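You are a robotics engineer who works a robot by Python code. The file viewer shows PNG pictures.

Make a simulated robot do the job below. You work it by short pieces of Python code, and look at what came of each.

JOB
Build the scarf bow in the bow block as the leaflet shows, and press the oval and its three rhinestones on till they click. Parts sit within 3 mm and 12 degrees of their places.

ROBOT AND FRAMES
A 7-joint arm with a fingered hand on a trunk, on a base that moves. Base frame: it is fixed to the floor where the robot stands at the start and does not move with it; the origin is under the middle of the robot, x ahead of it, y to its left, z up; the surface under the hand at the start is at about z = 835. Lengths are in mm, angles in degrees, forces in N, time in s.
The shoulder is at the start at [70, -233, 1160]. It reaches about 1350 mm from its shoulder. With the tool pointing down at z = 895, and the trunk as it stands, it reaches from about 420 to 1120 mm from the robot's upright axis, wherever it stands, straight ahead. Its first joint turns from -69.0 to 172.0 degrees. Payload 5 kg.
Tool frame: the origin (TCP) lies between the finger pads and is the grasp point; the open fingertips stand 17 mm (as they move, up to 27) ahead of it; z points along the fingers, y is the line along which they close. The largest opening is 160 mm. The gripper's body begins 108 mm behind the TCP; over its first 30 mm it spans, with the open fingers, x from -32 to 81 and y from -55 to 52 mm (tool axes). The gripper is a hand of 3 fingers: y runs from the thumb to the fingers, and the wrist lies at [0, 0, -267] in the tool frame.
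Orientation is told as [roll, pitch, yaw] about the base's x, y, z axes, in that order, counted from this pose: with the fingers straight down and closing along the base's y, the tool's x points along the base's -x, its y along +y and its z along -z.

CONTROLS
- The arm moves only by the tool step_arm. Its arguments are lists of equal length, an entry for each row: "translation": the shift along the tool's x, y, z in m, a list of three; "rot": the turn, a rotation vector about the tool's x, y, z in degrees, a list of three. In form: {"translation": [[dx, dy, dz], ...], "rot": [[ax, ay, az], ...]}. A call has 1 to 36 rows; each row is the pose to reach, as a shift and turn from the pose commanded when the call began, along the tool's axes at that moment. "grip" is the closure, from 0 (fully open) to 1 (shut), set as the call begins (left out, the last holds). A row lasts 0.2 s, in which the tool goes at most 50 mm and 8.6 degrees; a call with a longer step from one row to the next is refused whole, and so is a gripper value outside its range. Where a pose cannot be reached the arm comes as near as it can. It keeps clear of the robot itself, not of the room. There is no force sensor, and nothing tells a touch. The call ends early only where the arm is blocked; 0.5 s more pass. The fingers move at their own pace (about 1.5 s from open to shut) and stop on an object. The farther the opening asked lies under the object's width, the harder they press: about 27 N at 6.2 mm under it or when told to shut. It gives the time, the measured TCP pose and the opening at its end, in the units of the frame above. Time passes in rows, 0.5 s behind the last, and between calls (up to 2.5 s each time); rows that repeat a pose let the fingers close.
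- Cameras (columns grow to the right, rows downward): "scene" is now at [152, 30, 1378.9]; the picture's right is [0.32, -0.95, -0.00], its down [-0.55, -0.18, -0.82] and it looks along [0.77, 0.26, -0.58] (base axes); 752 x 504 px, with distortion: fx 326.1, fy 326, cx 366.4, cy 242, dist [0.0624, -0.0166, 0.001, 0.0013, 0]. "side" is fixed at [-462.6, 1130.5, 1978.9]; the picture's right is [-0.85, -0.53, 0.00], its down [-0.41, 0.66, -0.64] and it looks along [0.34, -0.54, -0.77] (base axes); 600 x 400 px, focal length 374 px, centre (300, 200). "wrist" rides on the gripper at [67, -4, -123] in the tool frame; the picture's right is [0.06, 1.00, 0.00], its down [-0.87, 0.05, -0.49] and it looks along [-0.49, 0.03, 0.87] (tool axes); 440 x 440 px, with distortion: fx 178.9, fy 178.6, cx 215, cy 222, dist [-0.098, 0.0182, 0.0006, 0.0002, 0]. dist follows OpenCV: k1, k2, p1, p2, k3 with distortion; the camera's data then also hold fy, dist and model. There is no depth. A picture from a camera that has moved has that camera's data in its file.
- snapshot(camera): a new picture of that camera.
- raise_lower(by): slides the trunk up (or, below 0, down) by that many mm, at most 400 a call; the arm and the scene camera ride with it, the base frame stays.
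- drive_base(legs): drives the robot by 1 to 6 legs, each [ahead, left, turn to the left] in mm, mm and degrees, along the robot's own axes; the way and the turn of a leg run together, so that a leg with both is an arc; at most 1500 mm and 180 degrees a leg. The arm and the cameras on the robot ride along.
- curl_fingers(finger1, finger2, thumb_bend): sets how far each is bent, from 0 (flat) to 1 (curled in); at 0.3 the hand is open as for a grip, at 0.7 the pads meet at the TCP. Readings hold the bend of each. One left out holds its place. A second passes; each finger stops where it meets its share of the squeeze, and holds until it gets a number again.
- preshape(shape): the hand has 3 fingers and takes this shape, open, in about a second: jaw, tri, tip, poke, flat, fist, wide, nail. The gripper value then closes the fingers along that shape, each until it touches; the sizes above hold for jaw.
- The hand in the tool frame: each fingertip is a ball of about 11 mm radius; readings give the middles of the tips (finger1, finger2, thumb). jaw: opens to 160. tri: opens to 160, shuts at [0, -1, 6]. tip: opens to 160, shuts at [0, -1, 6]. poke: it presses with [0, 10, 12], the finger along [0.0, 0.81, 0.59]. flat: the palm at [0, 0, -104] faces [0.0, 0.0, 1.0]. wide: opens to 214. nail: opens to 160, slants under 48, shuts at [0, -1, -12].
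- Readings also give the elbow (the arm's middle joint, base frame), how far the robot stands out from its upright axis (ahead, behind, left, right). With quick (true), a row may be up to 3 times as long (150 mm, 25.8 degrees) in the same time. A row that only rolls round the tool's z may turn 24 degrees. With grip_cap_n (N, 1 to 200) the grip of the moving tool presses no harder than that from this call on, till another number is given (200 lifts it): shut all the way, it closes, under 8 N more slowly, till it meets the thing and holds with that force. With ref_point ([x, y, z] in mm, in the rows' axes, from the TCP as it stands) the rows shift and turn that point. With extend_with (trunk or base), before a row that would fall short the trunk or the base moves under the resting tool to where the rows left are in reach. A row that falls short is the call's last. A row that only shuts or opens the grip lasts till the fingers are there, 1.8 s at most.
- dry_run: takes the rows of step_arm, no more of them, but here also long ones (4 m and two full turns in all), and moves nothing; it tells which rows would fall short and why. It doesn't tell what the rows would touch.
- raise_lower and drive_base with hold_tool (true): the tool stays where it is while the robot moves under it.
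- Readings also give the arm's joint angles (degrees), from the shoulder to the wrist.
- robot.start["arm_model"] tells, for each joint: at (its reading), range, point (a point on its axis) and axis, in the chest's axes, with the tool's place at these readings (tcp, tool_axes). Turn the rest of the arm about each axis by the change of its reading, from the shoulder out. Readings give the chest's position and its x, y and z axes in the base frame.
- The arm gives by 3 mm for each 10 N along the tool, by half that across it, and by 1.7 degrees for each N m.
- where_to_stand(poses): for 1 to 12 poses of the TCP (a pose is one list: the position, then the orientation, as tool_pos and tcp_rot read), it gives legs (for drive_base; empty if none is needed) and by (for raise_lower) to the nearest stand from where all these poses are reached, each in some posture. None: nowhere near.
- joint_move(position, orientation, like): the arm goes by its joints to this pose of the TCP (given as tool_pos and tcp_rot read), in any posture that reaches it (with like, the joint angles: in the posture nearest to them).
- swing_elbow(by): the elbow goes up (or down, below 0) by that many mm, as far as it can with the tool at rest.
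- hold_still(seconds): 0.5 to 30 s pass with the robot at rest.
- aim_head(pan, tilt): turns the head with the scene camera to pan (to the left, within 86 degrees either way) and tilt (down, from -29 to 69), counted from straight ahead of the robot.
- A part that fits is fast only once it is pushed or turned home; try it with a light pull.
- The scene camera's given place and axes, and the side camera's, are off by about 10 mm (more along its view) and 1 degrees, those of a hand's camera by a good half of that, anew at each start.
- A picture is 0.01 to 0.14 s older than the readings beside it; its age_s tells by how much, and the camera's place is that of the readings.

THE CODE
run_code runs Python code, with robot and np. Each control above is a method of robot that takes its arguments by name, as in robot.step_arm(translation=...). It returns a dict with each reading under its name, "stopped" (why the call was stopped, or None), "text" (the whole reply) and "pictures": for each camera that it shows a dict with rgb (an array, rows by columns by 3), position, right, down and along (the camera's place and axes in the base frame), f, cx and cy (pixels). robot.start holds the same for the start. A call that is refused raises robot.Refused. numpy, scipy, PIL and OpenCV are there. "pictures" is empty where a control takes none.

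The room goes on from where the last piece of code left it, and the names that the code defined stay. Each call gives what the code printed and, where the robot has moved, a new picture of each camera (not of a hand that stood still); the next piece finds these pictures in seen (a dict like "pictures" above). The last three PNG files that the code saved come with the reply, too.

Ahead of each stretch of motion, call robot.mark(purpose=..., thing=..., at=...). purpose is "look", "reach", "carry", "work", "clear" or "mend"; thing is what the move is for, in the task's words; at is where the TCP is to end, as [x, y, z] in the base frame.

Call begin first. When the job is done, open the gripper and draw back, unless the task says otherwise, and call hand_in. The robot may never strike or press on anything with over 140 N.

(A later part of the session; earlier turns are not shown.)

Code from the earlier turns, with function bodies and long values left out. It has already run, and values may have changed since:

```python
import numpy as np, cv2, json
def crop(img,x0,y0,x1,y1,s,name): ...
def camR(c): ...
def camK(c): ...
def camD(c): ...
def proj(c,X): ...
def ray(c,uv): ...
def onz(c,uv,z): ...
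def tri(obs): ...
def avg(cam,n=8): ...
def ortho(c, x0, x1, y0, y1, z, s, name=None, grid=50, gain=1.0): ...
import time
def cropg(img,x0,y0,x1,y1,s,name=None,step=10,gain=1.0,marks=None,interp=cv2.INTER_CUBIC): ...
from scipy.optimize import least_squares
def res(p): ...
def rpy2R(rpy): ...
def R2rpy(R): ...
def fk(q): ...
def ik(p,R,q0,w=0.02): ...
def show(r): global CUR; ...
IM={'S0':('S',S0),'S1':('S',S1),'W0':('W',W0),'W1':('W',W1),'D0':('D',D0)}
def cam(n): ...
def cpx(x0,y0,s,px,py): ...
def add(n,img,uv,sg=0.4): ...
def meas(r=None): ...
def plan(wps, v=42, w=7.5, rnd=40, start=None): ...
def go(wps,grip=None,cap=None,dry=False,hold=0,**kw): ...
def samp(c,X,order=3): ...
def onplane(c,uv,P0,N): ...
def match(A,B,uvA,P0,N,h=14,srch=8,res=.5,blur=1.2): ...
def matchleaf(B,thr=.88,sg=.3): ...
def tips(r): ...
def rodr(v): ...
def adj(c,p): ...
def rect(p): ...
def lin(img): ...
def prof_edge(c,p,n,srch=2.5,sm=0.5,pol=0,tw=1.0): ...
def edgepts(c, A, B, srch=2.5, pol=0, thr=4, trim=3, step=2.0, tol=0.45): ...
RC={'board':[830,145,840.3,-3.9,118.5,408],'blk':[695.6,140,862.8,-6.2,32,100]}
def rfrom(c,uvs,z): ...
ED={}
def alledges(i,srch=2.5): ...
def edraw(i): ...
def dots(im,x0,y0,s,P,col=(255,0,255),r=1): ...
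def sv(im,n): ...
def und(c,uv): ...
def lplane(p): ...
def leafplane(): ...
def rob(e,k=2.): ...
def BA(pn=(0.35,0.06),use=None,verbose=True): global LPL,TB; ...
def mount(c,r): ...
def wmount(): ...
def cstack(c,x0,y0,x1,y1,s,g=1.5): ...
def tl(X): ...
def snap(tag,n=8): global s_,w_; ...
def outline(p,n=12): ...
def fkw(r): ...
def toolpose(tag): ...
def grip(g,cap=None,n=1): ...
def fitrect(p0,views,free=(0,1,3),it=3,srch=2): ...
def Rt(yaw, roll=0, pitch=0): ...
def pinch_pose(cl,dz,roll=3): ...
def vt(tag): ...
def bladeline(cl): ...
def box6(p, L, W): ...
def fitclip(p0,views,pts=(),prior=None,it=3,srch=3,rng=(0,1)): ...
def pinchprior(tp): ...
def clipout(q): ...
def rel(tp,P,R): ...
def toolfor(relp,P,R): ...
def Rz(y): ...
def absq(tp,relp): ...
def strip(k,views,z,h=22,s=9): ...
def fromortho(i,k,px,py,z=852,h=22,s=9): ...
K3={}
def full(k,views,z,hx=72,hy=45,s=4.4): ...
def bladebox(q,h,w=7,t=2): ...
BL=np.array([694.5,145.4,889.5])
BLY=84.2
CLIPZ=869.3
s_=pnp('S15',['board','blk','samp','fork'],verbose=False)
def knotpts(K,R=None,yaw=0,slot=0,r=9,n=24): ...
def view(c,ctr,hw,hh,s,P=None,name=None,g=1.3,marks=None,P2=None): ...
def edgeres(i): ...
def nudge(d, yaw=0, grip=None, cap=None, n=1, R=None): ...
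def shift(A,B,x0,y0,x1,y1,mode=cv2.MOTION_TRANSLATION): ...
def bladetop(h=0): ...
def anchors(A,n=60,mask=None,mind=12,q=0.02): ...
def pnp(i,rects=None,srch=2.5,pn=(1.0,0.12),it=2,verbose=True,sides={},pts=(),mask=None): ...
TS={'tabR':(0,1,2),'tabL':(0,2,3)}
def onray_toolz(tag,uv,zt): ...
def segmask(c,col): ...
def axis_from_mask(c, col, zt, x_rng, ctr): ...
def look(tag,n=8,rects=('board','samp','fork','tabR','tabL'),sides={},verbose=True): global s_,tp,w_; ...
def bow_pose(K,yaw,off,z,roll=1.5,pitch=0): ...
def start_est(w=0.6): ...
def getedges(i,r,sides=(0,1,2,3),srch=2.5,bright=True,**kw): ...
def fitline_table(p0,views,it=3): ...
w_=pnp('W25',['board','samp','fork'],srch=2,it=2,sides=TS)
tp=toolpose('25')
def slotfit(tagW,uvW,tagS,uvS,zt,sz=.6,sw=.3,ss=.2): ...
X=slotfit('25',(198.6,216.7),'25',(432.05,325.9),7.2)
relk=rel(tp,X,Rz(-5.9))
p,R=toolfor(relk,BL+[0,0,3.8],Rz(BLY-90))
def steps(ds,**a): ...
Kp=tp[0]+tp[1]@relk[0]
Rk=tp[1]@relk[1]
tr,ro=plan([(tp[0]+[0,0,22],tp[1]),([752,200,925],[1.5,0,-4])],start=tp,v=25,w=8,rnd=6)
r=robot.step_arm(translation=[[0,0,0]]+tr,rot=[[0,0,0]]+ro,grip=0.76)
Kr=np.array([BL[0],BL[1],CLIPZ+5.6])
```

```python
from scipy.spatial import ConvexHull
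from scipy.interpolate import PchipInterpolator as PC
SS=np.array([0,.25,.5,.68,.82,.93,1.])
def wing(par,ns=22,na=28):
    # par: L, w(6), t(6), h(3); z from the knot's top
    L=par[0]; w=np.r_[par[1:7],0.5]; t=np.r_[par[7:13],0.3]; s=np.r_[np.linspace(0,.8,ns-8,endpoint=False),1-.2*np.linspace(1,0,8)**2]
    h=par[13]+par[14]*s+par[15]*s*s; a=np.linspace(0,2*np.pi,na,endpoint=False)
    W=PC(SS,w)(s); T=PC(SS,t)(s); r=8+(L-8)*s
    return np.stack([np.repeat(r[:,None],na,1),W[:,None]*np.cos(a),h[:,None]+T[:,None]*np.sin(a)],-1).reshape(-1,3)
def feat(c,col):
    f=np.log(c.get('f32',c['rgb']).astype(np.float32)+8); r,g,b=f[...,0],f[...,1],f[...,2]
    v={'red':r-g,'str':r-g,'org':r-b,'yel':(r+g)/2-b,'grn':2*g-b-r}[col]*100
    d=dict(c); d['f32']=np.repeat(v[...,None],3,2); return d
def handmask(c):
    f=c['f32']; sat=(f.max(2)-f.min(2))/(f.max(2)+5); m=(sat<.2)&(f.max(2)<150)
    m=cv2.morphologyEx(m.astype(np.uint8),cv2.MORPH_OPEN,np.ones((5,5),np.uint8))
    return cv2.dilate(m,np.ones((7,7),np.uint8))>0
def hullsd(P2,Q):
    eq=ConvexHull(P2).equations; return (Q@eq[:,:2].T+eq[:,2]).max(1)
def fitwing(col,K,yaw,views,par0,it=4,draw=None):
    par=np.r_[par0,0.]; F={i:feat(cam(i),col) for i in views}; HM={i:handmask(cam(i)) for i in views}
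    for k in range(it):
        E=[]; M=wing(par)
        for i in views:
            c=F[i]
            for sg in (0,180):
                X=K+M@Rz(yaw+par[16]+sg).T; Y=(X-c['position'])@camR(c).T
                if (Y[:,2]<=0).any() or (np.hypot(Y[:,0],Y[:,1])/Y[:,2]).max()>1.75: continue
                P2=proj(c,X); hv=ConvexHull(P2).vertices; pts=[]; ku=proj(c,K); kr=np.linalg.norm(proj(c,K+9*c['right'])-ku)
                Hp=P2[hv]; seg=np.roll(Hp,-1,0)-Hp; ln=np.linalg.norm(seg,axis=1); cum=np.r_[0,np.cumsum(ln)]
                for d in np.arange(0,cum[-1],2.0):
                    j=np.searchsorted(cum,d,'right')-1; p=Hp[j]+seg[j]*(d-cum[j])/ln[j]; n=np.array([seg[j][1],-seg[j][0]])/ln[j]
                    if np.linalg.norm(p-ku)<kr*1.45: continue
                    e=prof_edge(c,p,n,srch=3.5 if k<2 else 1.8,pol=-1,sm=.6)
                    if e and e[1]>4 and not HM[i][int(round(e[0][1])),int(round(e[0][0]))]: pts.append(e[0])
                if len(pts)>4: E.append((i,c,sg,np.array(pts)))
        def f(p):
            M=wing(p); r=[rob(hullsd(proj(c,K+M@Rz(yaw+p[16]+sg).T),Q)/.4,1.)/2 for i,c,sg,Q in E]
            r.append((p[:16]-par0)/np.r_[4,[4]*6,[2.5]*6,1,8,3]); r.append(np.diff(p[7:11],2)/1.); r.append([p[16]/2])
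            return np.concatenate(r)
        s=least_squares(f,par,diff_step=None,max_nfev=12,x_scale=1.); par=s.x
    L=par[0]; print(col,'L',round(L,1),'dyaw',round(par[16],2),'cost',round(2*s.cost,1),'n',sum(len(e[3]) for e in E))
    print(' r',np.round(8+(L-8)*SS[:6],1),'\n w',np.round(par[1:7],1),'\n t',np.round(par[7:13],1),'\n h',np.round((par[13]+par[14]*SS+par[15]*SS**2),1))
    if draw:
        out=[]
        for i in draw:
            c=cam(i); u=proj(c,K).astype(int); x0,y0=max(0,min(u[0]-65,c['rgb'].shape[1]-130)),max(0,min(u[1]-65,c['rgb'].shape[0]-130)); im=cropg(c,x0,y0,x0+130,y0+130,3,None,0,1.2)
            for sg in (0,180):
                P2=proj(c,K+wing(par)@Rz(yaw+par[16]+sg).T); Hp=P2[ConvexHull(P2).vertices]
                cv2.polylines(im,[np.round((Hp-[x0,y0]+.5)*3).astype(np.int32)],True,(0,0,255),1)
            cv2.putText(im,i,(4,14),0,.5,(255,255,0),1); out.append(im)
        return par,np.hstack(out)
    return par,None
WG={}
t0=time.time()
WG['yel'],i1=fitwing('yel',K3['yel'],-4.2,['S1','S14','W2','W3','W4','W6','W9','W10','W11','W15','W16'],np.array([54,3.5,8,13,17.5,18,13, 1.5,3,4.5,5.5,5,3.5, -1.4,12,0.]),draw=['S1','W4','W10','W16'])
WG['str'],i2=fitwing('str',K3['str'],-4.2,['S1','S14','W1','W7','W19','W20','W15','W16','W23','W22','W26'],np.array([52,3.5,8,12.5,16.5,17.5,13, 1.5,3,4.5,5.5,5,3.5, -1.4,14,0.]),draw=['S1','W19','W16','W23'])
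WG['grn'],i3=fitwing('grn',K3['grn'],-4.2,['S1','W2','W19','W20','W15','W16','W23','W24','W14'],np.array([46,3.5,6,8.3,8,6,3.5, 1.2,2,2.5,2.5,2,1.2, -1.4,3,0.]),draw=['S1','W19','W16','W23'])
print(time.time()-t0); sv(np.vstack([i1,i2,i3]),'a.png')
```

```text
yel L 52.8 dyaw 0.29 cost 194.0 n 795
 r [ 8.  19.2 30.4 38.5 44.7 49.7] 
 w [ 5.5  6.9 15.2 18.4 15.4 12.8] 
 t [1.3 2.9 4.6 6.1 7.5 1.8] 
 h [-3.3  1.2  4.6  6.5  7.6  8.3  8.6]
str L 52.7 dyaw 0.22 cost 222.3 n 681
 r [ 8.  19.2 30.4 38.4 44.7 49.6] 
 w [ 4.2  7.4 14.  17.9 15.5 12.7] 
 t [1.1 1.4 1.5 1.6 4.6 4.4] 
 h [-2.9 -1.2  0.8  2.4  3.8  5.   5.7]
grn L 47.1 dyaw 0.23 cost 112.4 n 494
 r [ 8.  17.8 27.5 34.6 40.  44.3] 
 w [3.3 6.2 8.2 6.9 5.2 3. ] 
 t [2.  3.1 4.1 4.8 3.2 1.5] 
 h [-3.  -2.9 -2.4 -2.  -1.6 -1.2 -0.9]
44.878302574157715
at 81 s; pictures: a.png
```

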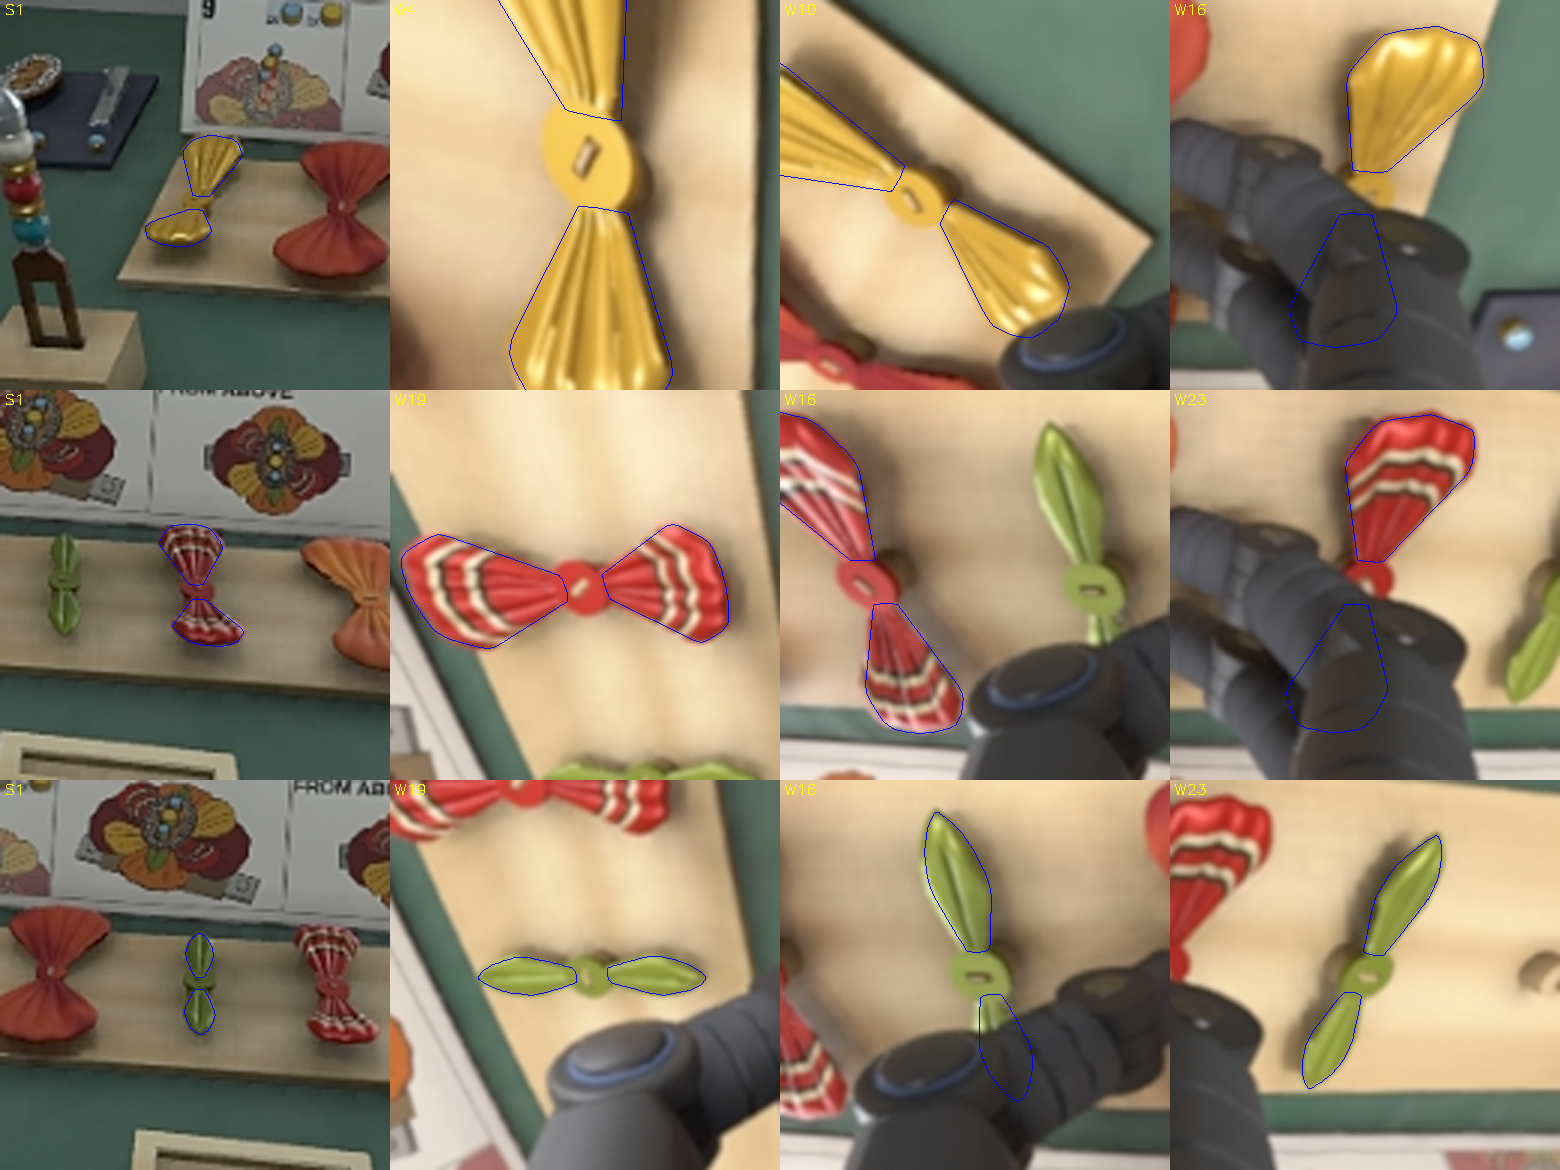

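```python
WG['org'],i1=fitwing('org',K3['org'],-4.2,['S1','S14','W0','W1','W8','W14','W23','W12'],np.array([57,5,13,22,27,26,19, 1.5,3,4.5,5.5,5,3.5, -1.4,3,0.]),draw=['S1','W1','W14','W23'])
WG['red'],i2=fitwing('red',K3['red'],-4.2,['S1','W1','W2','W6','W9','W10','W12','W15','W16'],np.array([64,5,15,26,31,30,21, 1.5,3,4.5,5.5,5,3.5, -1.4,3,0.]),draw=['S1','W2','W10','W16'])
sv(np.vstack([i1,i2]),'b.png')
```

```text
org L 57.8 dyaw 0.43 cost 160.8 n 590
 r [ 8.  20.4 32.9 41.9 48.8 54.3] 
 w [ 8.4 11.5 26.8 27.5 22.7 16.3] 
 t [-4.4  0.9  5.4  8.8  6.3  4.2] 
 h [-3.9 -2.9 -2.1 -1.7 -1.4 -1.2 -1.2]
red L 64.3 dyaw -0.25 cost 190.9 n 678
 r [ 8.  22.1 36.2 46.3 54.2 60.4] 
 w [ 6.9 11.2 29.8 30.9 24.6 16.9] 
 t [2.8 4.5 6.3 7.9 7.3 5.7] 
 h [-2.   0.   1.4  2.   2.3  2.4  2.4]
at 81 s; pictures: b.png
```

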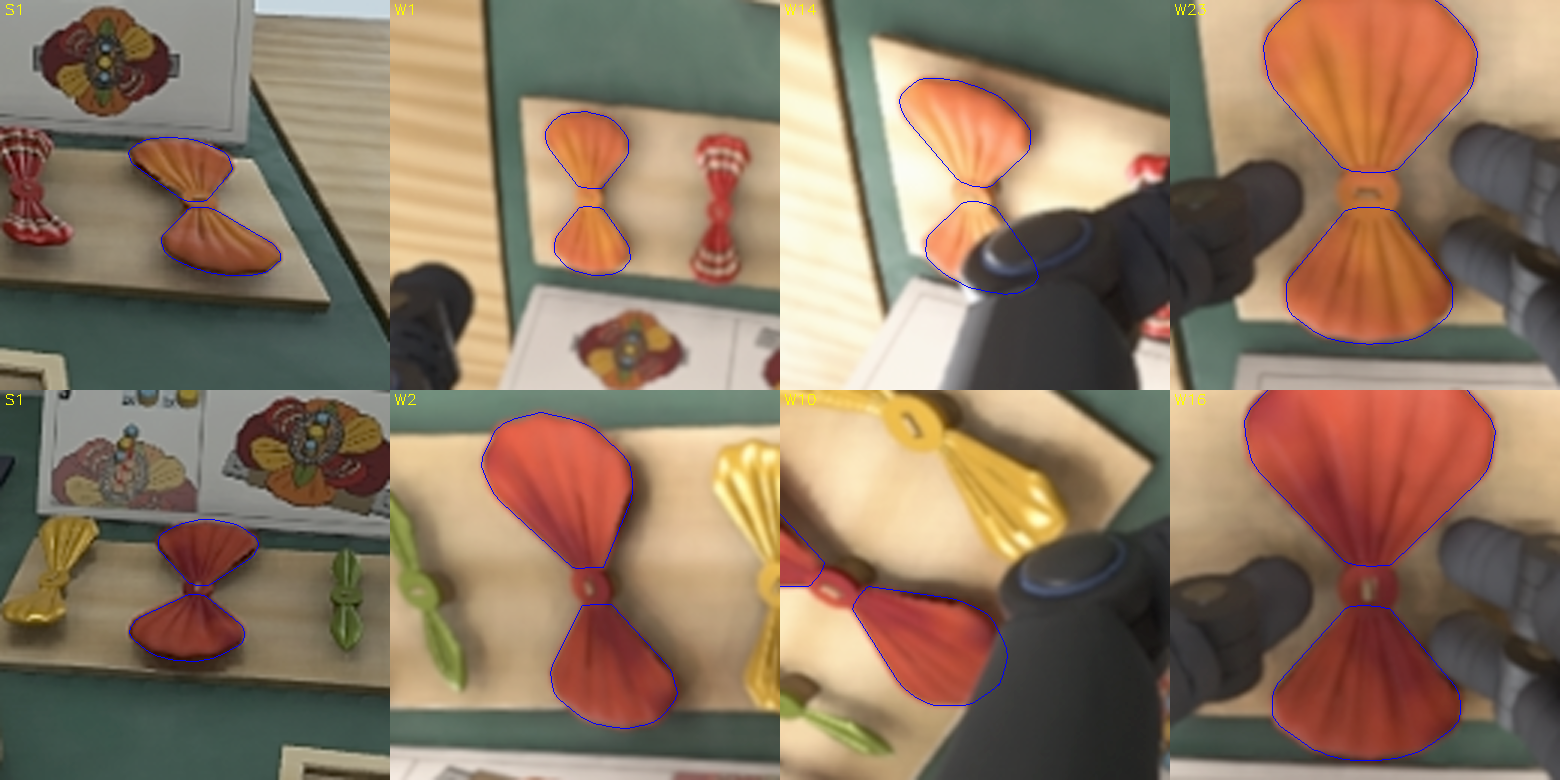

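```python
p,R=bow_pose(K3['yel'],-4.1,1.2,866)
robot.mark(purpose='reach',thing='yellow bow',at=list(np.round(p)))
r=go([(p+[-14,-16,46],R),(p+[0,0,22],R),(p,R)],start=start_est(),v=28,rnd=10,grip=0.80)
look('29',8,rects=('board','samp','fork')); print(p)
view(w_,K3['yel'],50,42,11,knotpts(K3['yel'],yaw=-4.1,slot=-35),'a.png',1.2,vt('29'))
view(s_,K3['yel'],42,30,13,knotpts(K3['yel'],yaw=-4.1,slot=-35),'b.png',1.6,vt('29'));
```

```text
10 rows
{'stopped': None, 'time_s': 83.0, 'tool_pos': [855.8, 326.8, 863.3], 'tcp_rot': [1.4, 0.2, -4.0], 'opening': 30.3, 'shape': 'tip', 'bend': [0.62, 0.62, 0.63], 'fingertips': [[15.3, 26.2, 5.2], [-14.6, 26.0, 6.8], [-0.2, -28.5, 4.8]], 'joint angles': [136.0, 9.1, -113.6, 109.0, -58.2, 37.4, 105.6], 'robot x, y, heading': [232.1, 204.1, 0.1], 'chest position': [236.8, 205.2, 958.7]}
mount [  66.79   -4.22 -124.11] rot [-0.02  0.12  0.02] scene [ 392.7  210.2 1191.7] [ 0.8799  0.0477 -0.4727]
W29 dp [-0.44 -0.83 -0.36 -0.1   0.1   0.02] cost 21.6 edges [('board', 0, 29), ('board', 2, 21), ('board', 3, 30), ('samp', 1, 12), ('samp', 2, 54), ('samp', 3, 18), ('fork', 0, 11), ('fork', 1, 25), ('fork', 2, 23)] pts 0
tool [854.78 326.38 865.09] [ 1.39  0.12 -4.01] minus reading [-1.  -0.4  1.8]
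[854.18680097 326.55434577 866.        ]
a.png origin 152 174 scale 11
b.png origin 272 245 scale 13
at 83 s; pictures: scene, wrist, side, a.png, b.png
```

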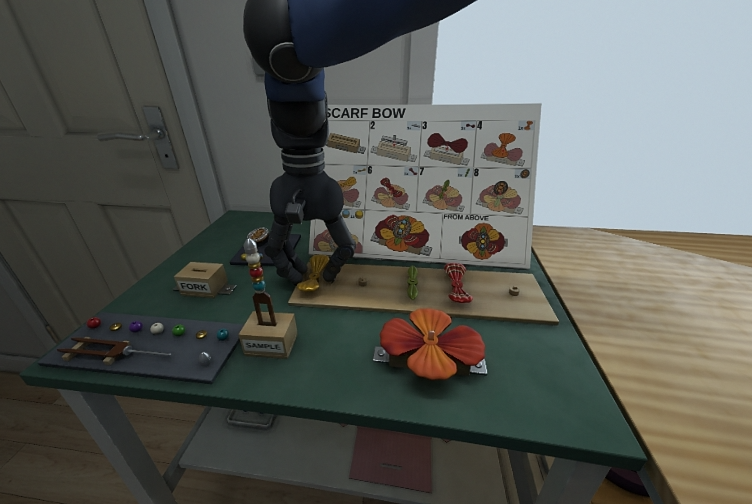

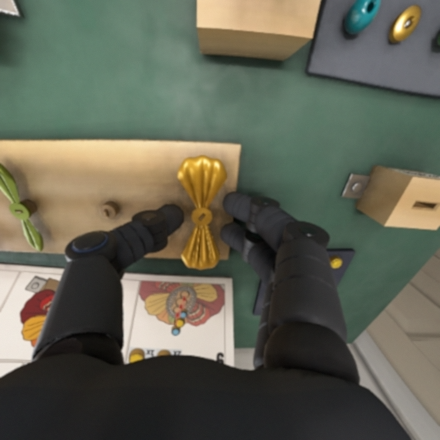

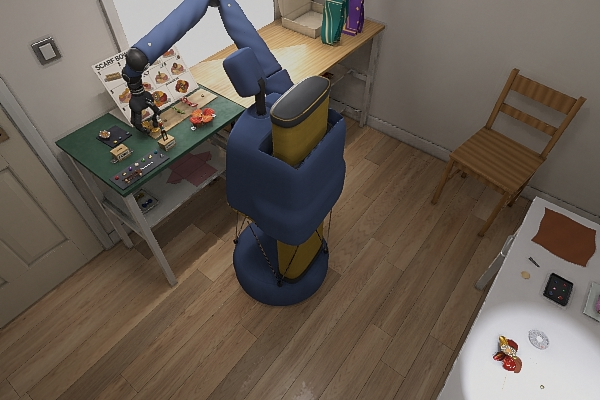

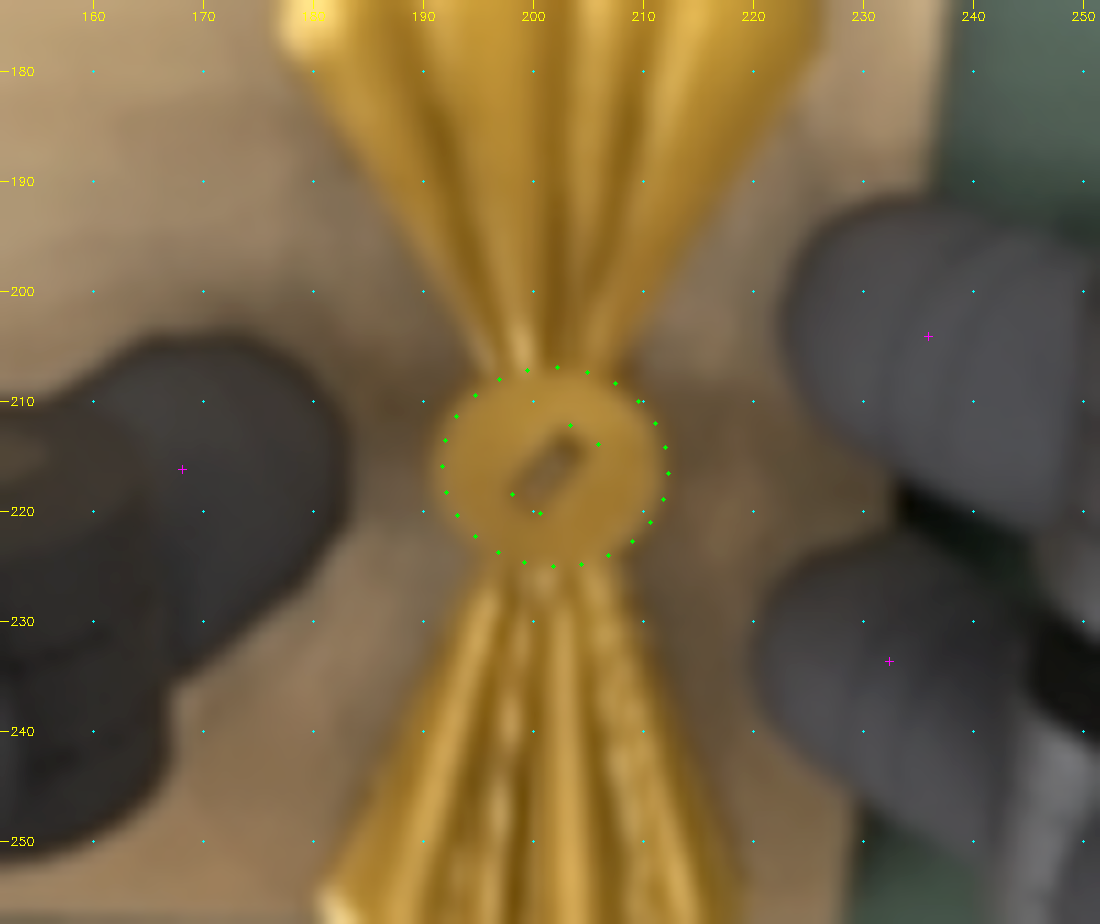

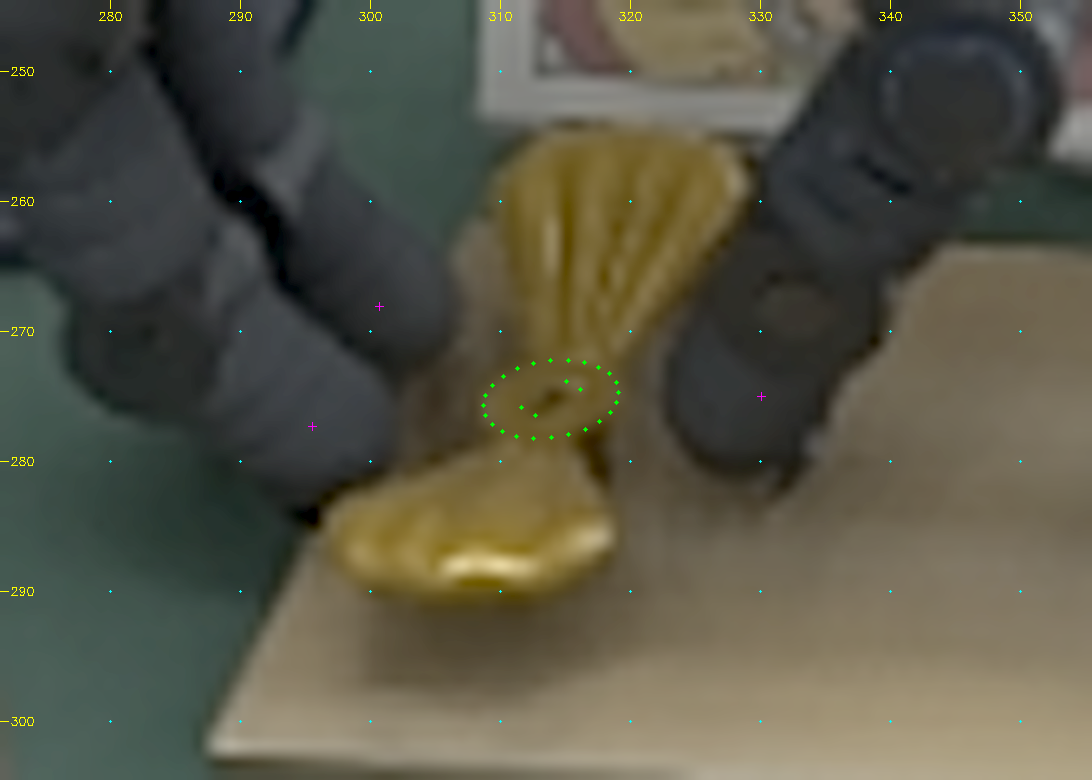

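```python
r=steps([[-0.5,0,-1.7]]*6,grip=1.0,grip_cap_n=5)
look('30',6,rects=('board','samp','fork'),verbose=False)
view(w_,K3['yel'],50,42,11,knotpts(K3['yel'],yaw=-4.1,slot=-35),'a.png',1.2,vt('30'))
ky=tp[1].T@(K3['yel']-tp[0]); print(ky)
relk=rel(tp,K3['yel'],Rz(-4.1))
p,R=toolfor(relk,BL+[0,0,3+4],Rz(BLY-90-55))
wp=[(tp[0]+[0,0,16],tp[1]),(tp[0]+[-10,-12,52],[1.5,0,-8]),(p+[18,18,22],R),(p+[0,0,10],R),(p,R)]
d=go(wp,start=tp,v=24,rnd=7,dry=True)
```

```text
{'stopped': None, 'time_s': 84.4, 'tool_pos': [854.3, 326.9, 862.3], 'tcp_rot': [1.4, 0.2, -4.1], 'opening': 14.5, 'shape': 'tip', 'bend': [0.67, 0.66, 0.66], 'fingertips': [[15.1, 16.6, 6.4], [-14.8, 17.6, 6.2], [0.3, -19.0, 4.3]], 'joint angles': [135.9, 9.1, -113.6, 109.1, -58.2, 37.3, 105.7], 'robot x, y, heading': [232.1, 204.1, 0.1], 'chest position': [236.8, 205.1, 958.7]}
mount [  67.08   -5.65 -124.54] rot [-0.    0.02  0.01] scene [ 392.6  210.  1191.7] [ 0.88    0.0477 -0.4726]
tool [854.65 326.02 864.31] [ 1.43  0.07 -4.05] minus reading [ 0.4 -0.9  2. ]
a.png origin 152 175 scale 11
[ 0.49161571 -0.7589267   7.74144633]
15 rows: every row is in reach
fingertips at the last pose, as now bent (base frame): [[702.0, 168.0, 897.0], [717.0, 143.0, 897.0], [678.0, 138.0, 897.0]]
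at 84 s; pictures: scene, wrist, side, a.png
```

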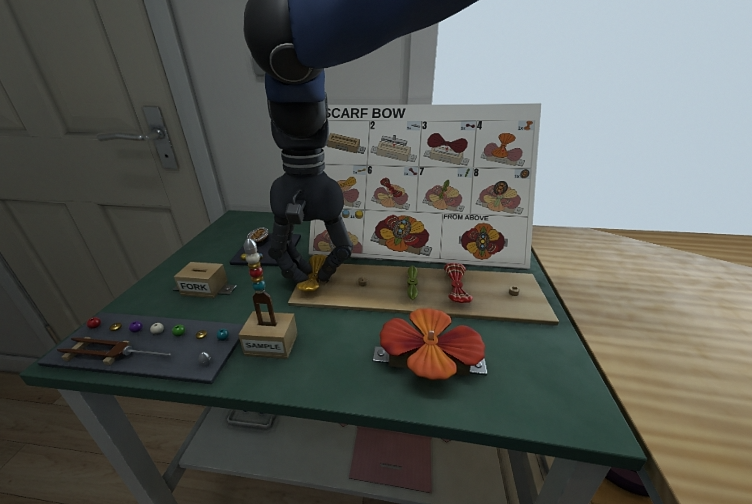

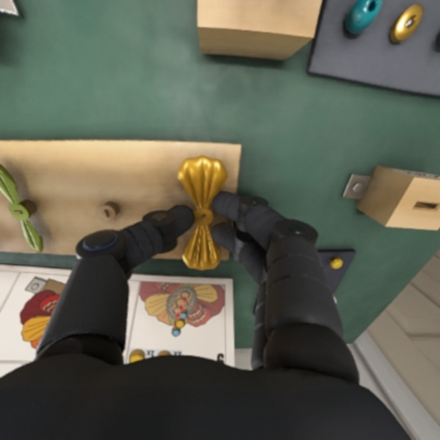

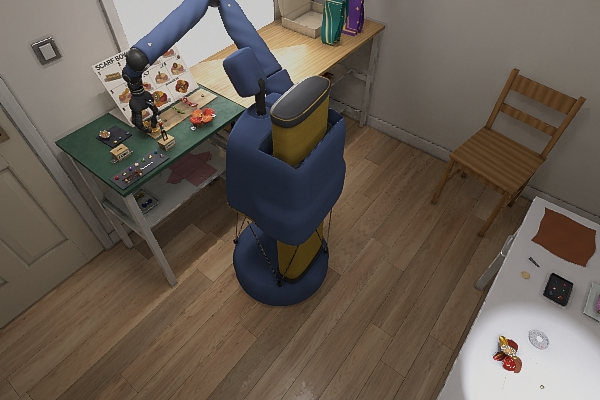

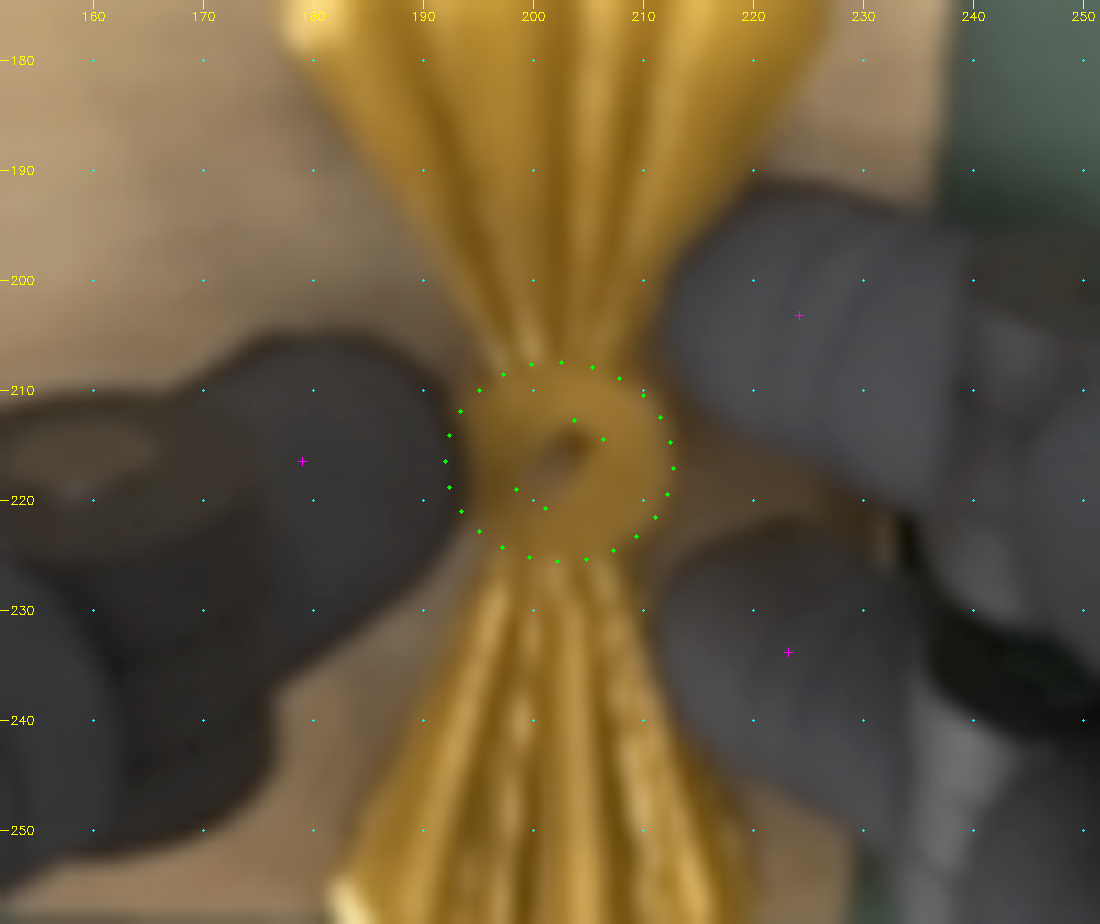

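```python
robot.mark(purpose='carry',thing='yellow bow',at=list(np.round(p-[0,0,8])))
r=steps([[0,0,1.5],[0,0,3.2]])
look('31',8,rects=('board','samp','fork'),verbose=False)
A,B=IM['W30'][1],IM['W31'][1]
def shift(A,B,x0,y0,x1,y1,col='yel'):
    f=lambda c:np.ascontiguousarray(feat(c,col)['f32'][y0:y1,x0:x1,0])
    M=np.eye(2,3,dtype=np.float32)
    cc,M=cv2.findTransformECC(f(A),f(B),M,cv2.MOTION_TRANSLATION,(3,200,1e-6),None,1); return round(cc,4),np.round(M[:,2],2)
print('knot',shift(A,B,195,205,214,230),'near',shift(A,B,172,150,232,188),'far',shift(A,B,178,252,224,274))
K=K3['yel']+[0,0,2.5]
view(w_,K,50,42,11,knotpts(K,yaw=-4.1,slot=-35),'a.png',1.2,vt('31'))
view(s_,K,42,30,13,knotpts(K,yaw=-4.1,slot=-35),'b.png',1.6,vt('31'));
```

```text
{'stopped': None, 'time_s': 85.3, 'tool_pos': [856.2, 326.7, 865.2], 'tcp_rot': [1.4, 0.2, -4.0], 'opening': 13.7, 'shape': 'tip', 'bend': [0.67, 0.67, 0.67], 'fingertips': [[15.1, 16.6, 6.4], [-14.9, 16.3, 6.0], [0.0, -18.2, 3.9]], 'joint angles': [136.5, 9.0, -114.0, 109.0, -57.7, 37.8, 105.8], 'robot x, y, heading': [232.1, 204.1, 0.1], 'chest position': [236.8, 205.2, 958.6]}
mount [  69.15   -4.86 -125.02] rot [ 0.01  0.11 -0.06] scene [ 392.7  210.1 1191.5] [ 0.88    0.0477 -0.4726]
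tool [854.71 326.02 867.59] [ 1.4   0.05 -4.05] minus reading [-1.5 -0.7  2.4]
knot (0.8341, array([-0.11, -1.25], dtype=float32)) near (0.9366, array([-1.96, -0.72], dtype=float32)) far (0.9471, array([-2.27, -1.25], dtype=float32))
a.png origin 152 174 scale 11
b.png origin 272 244 scale 13
at 85 s; pictures: scene, wrist, side, a.png, b.png
```

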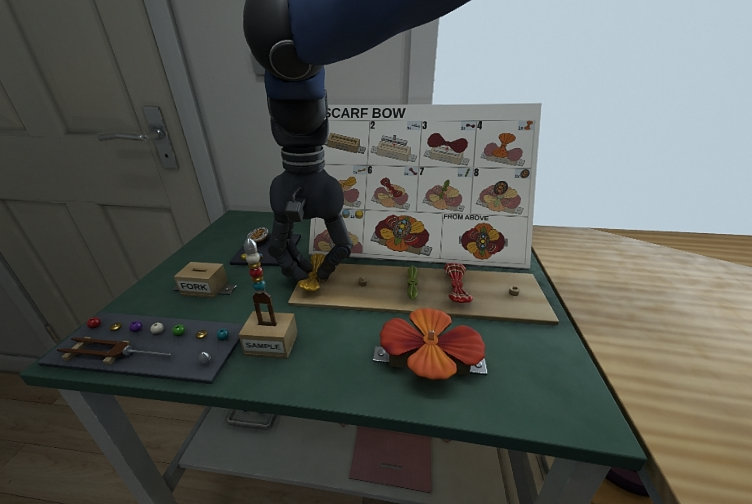

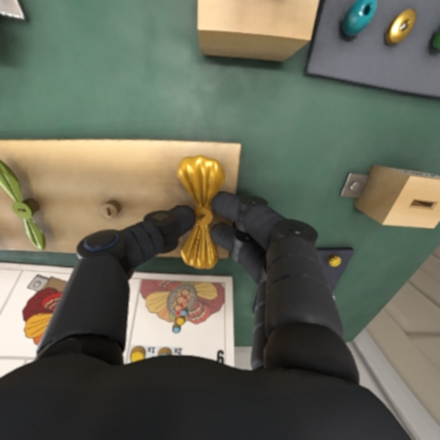

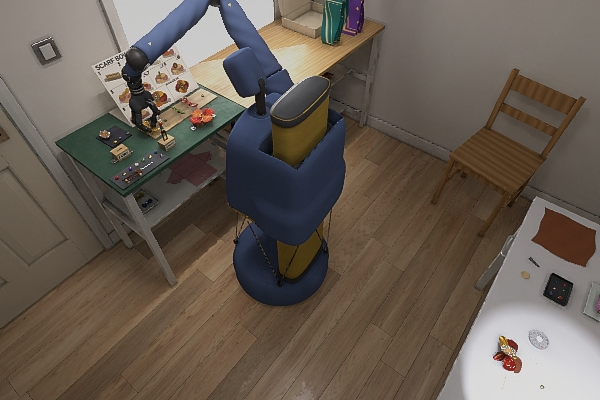

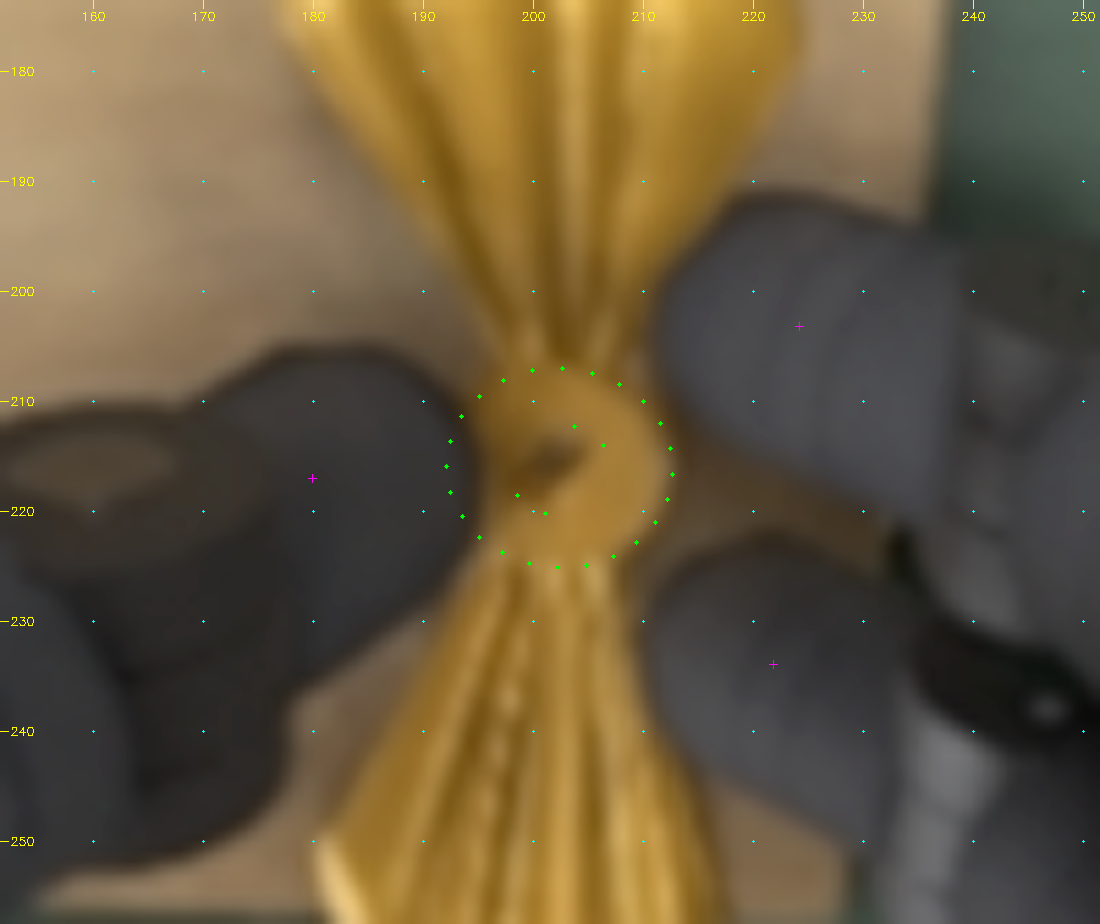

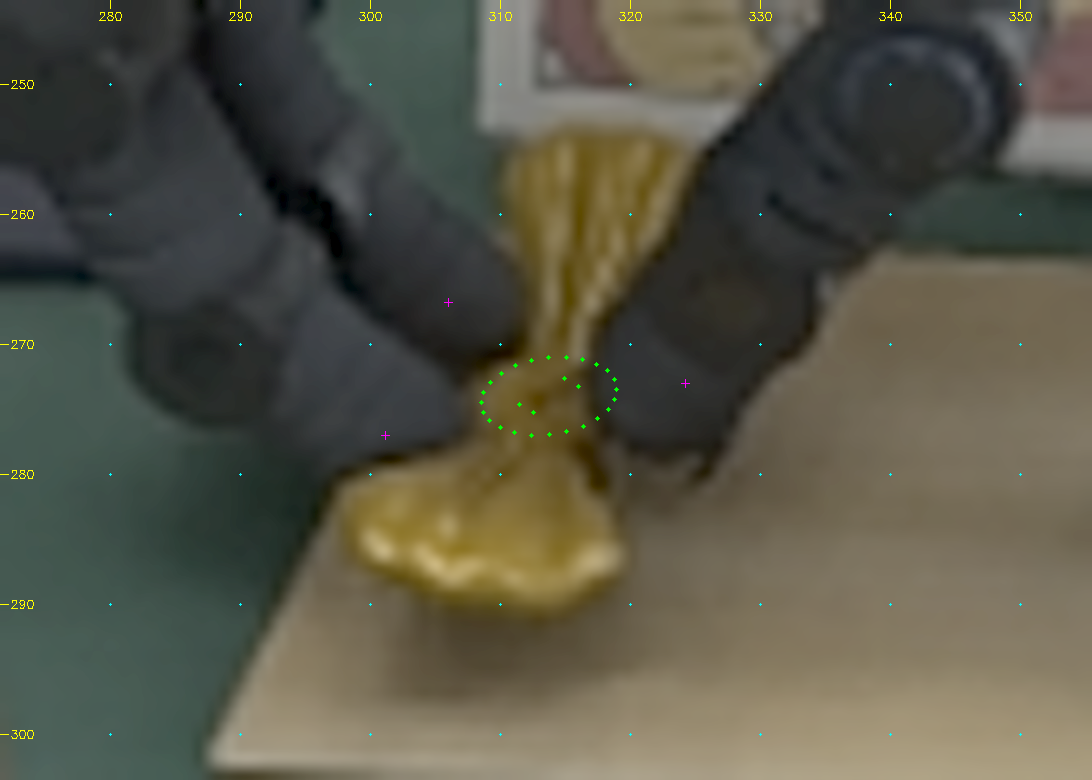

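```python
import inspect
w=cam('W31'); s=cam('S31')
sv(cropg(w,0,0,440,440,2.4,None,0,1.2),'a.png')
sv(cropg(s,0,0,752,504,1.8,None,0,1.2),'b.png')
view(s,K3['yel'],50,36,11,name='c.png')
```

```text
c.png origin 264 239 scale 11
at 85 s; pictures: a.png, b.png, c.png
```

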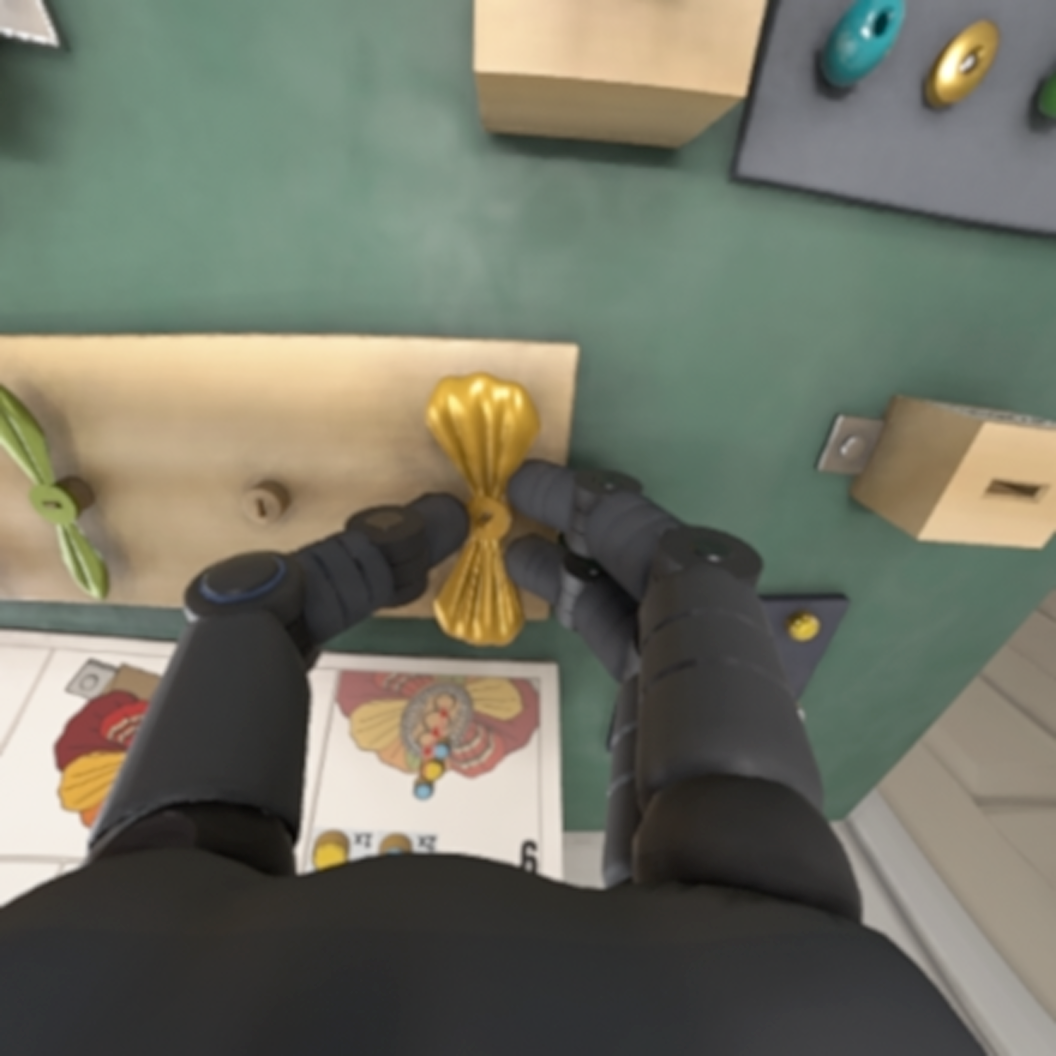

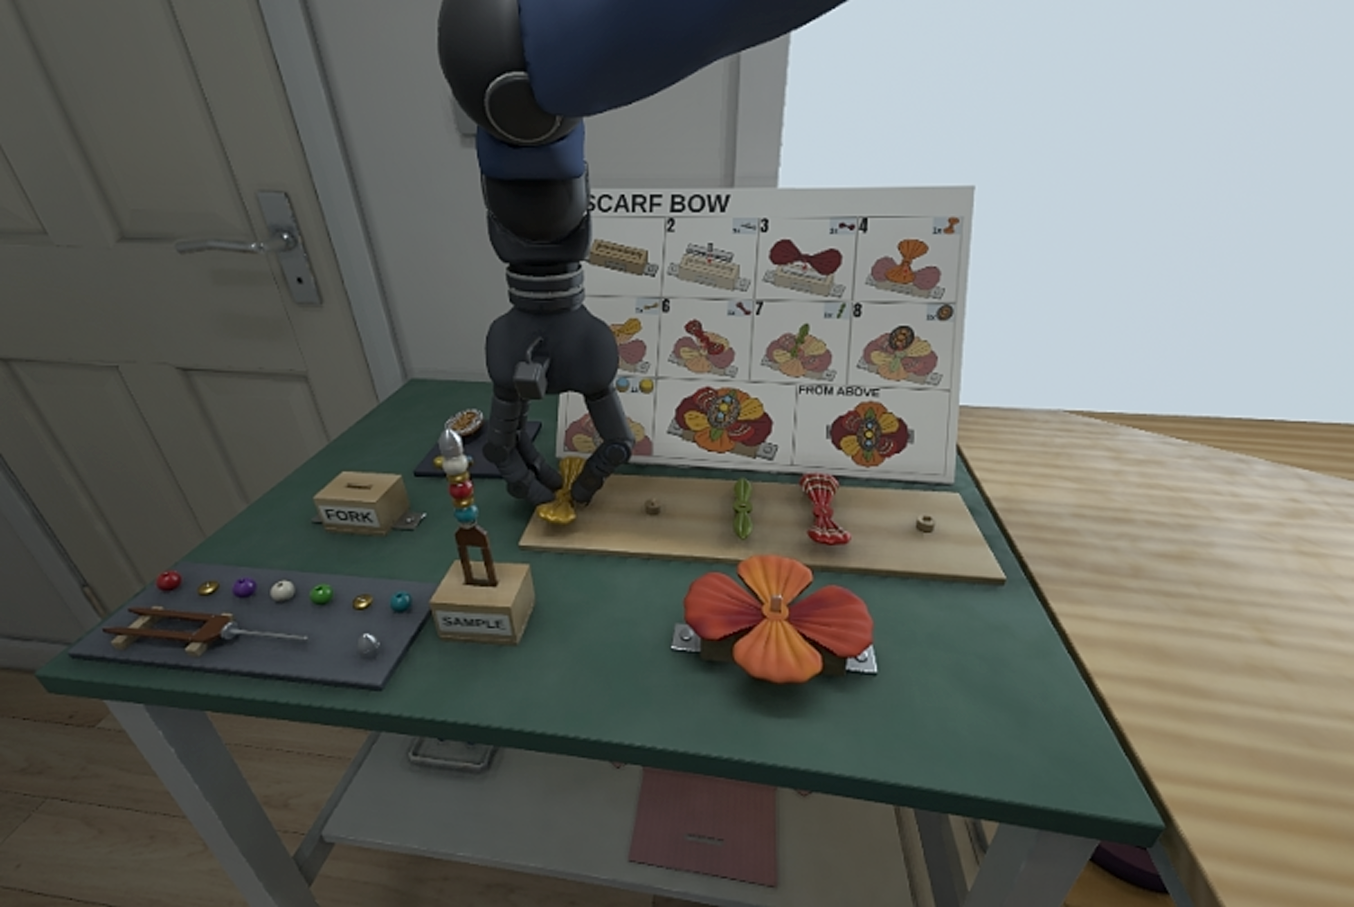

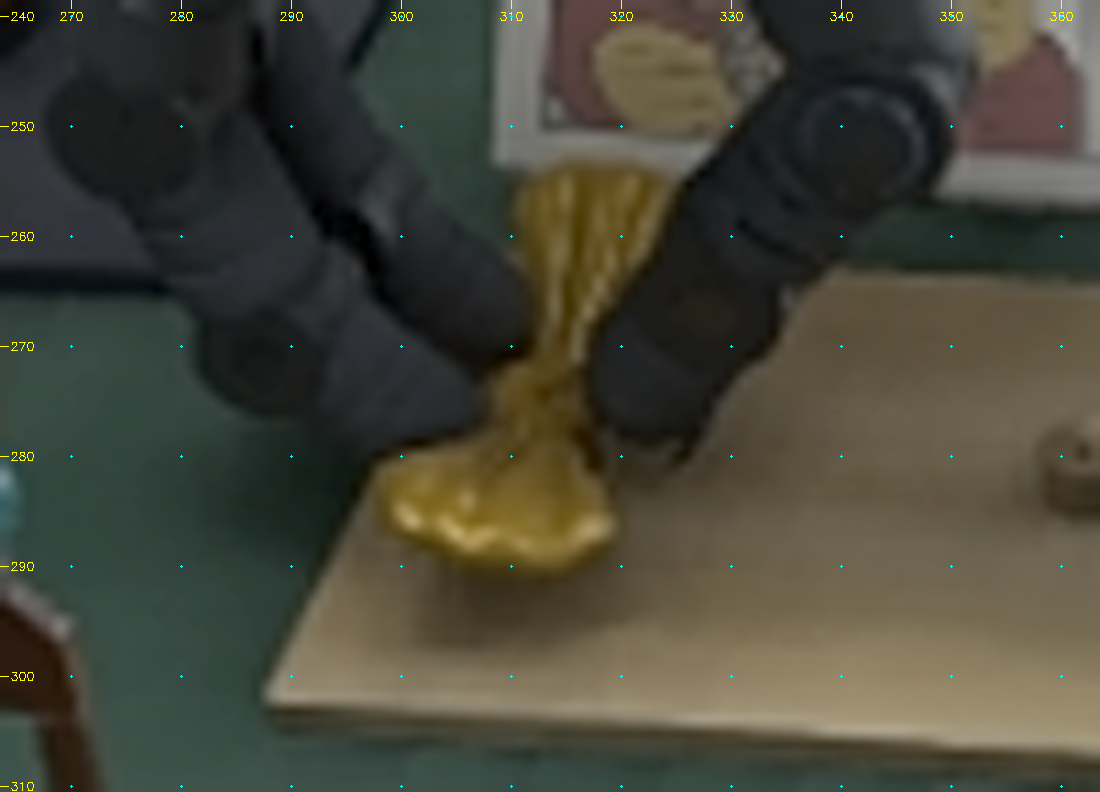

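```python
robot.mark(purpose='mend',thing='yellow bow',at=[855,326,862])
steps([[0,0,-2.4]])
steps([[0,0,0],[0,0,-1.2],[0,0,-2.4],[0,0,-3.2]],grip=0.84)
look('32')
w=cam('W32'); s=cam('S32')
P=knotpts(K3['yel'],yaw=-4.1,slot=-35)
view(w,K3['yel'],60,60,8,P=P,name='a.png')
view(s,K3['yel'],40,30,13,P=P,name='b.png')
print(vt('32'))
```

```text
{'stopped': None, 'time_s': 85.8, 'tool_pos': [855.2, 326.4, 865.3], 'tcp_rot': [1.4, 0.2, -4.1], 'opening': 13.6, 'shape': 'tip', 'bend': [0.67, 0.67, 0.67], 'fingertips': [[14.6, 15.7, 5.8], [-14.9, 16.3, 6.0], [0.0, -18.2, 3.9]], 'joint angles': [136.5, 9.0, -114.0, 109.0, -57.7, 37.7, 105.8], 'robot x, y, heading': [232.1, 204.1, 0.1], 'chest position': [236.6, 205.2, 958.7]}
{'stopped': None, 'time_s': 87.5, 'tool_pos': [854.7, 327.2, 862.1], 'tcp_rot': [1.4, 0.2, -4.0], 'opening': 26.7, 'shape': 'tip', 'bend': [0.64, 0.64, 0.63], 'fingertips': [[15.2, 24.1, 5.8], [-15.2, 22.3, 5.6], [0.3, -24.0, 4.2]], 'joint angles': [136.2, 9.0, -114.1, 109.1, -57.6, 37.4, 105.8], 'robot x, y, heading': [232.1, 204.1, 0.1], 'chest position': [236.8, 205.3, 958.6]}
mount [  66.27   -4.56 -124.92] rot [ 0.    0.06 -0.09] scene [ 392.7  210.2 1191.5] [ 0.8799  0.0476 -0.4727]
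W32 dp [-0.63 -0.57  1.1  -0.13 -0.   -0.04] cost 26.6 edges [('board', 0, 29), ('board', 2, 18), ('board', 3, 31), ('samp', 1, 11), ('samp', 2, 55), ('samp', 3, 16), ('fork', 0, 10), ('fork', 1, 25), ('fork', 2, 23), ('tabL', 2, 11), ('tabL', 3, 7)] pts 0
tool [855.24 326.11 863.61] [ 1.38  0.06 -4.08] minus reading [ 0.5 -1.1  1.5]
a.png origin 142 157 scale 8
b.png origin 274 245 scale 13
[[841.88743387 351.87534667 858.57138368]
 [872.43902021 348.31622654 858.84700019]
 [851.9869105  300.80438588 858.34486153]]
at 88 s; pictures: scene, wrist, side, a.png, b.png
```

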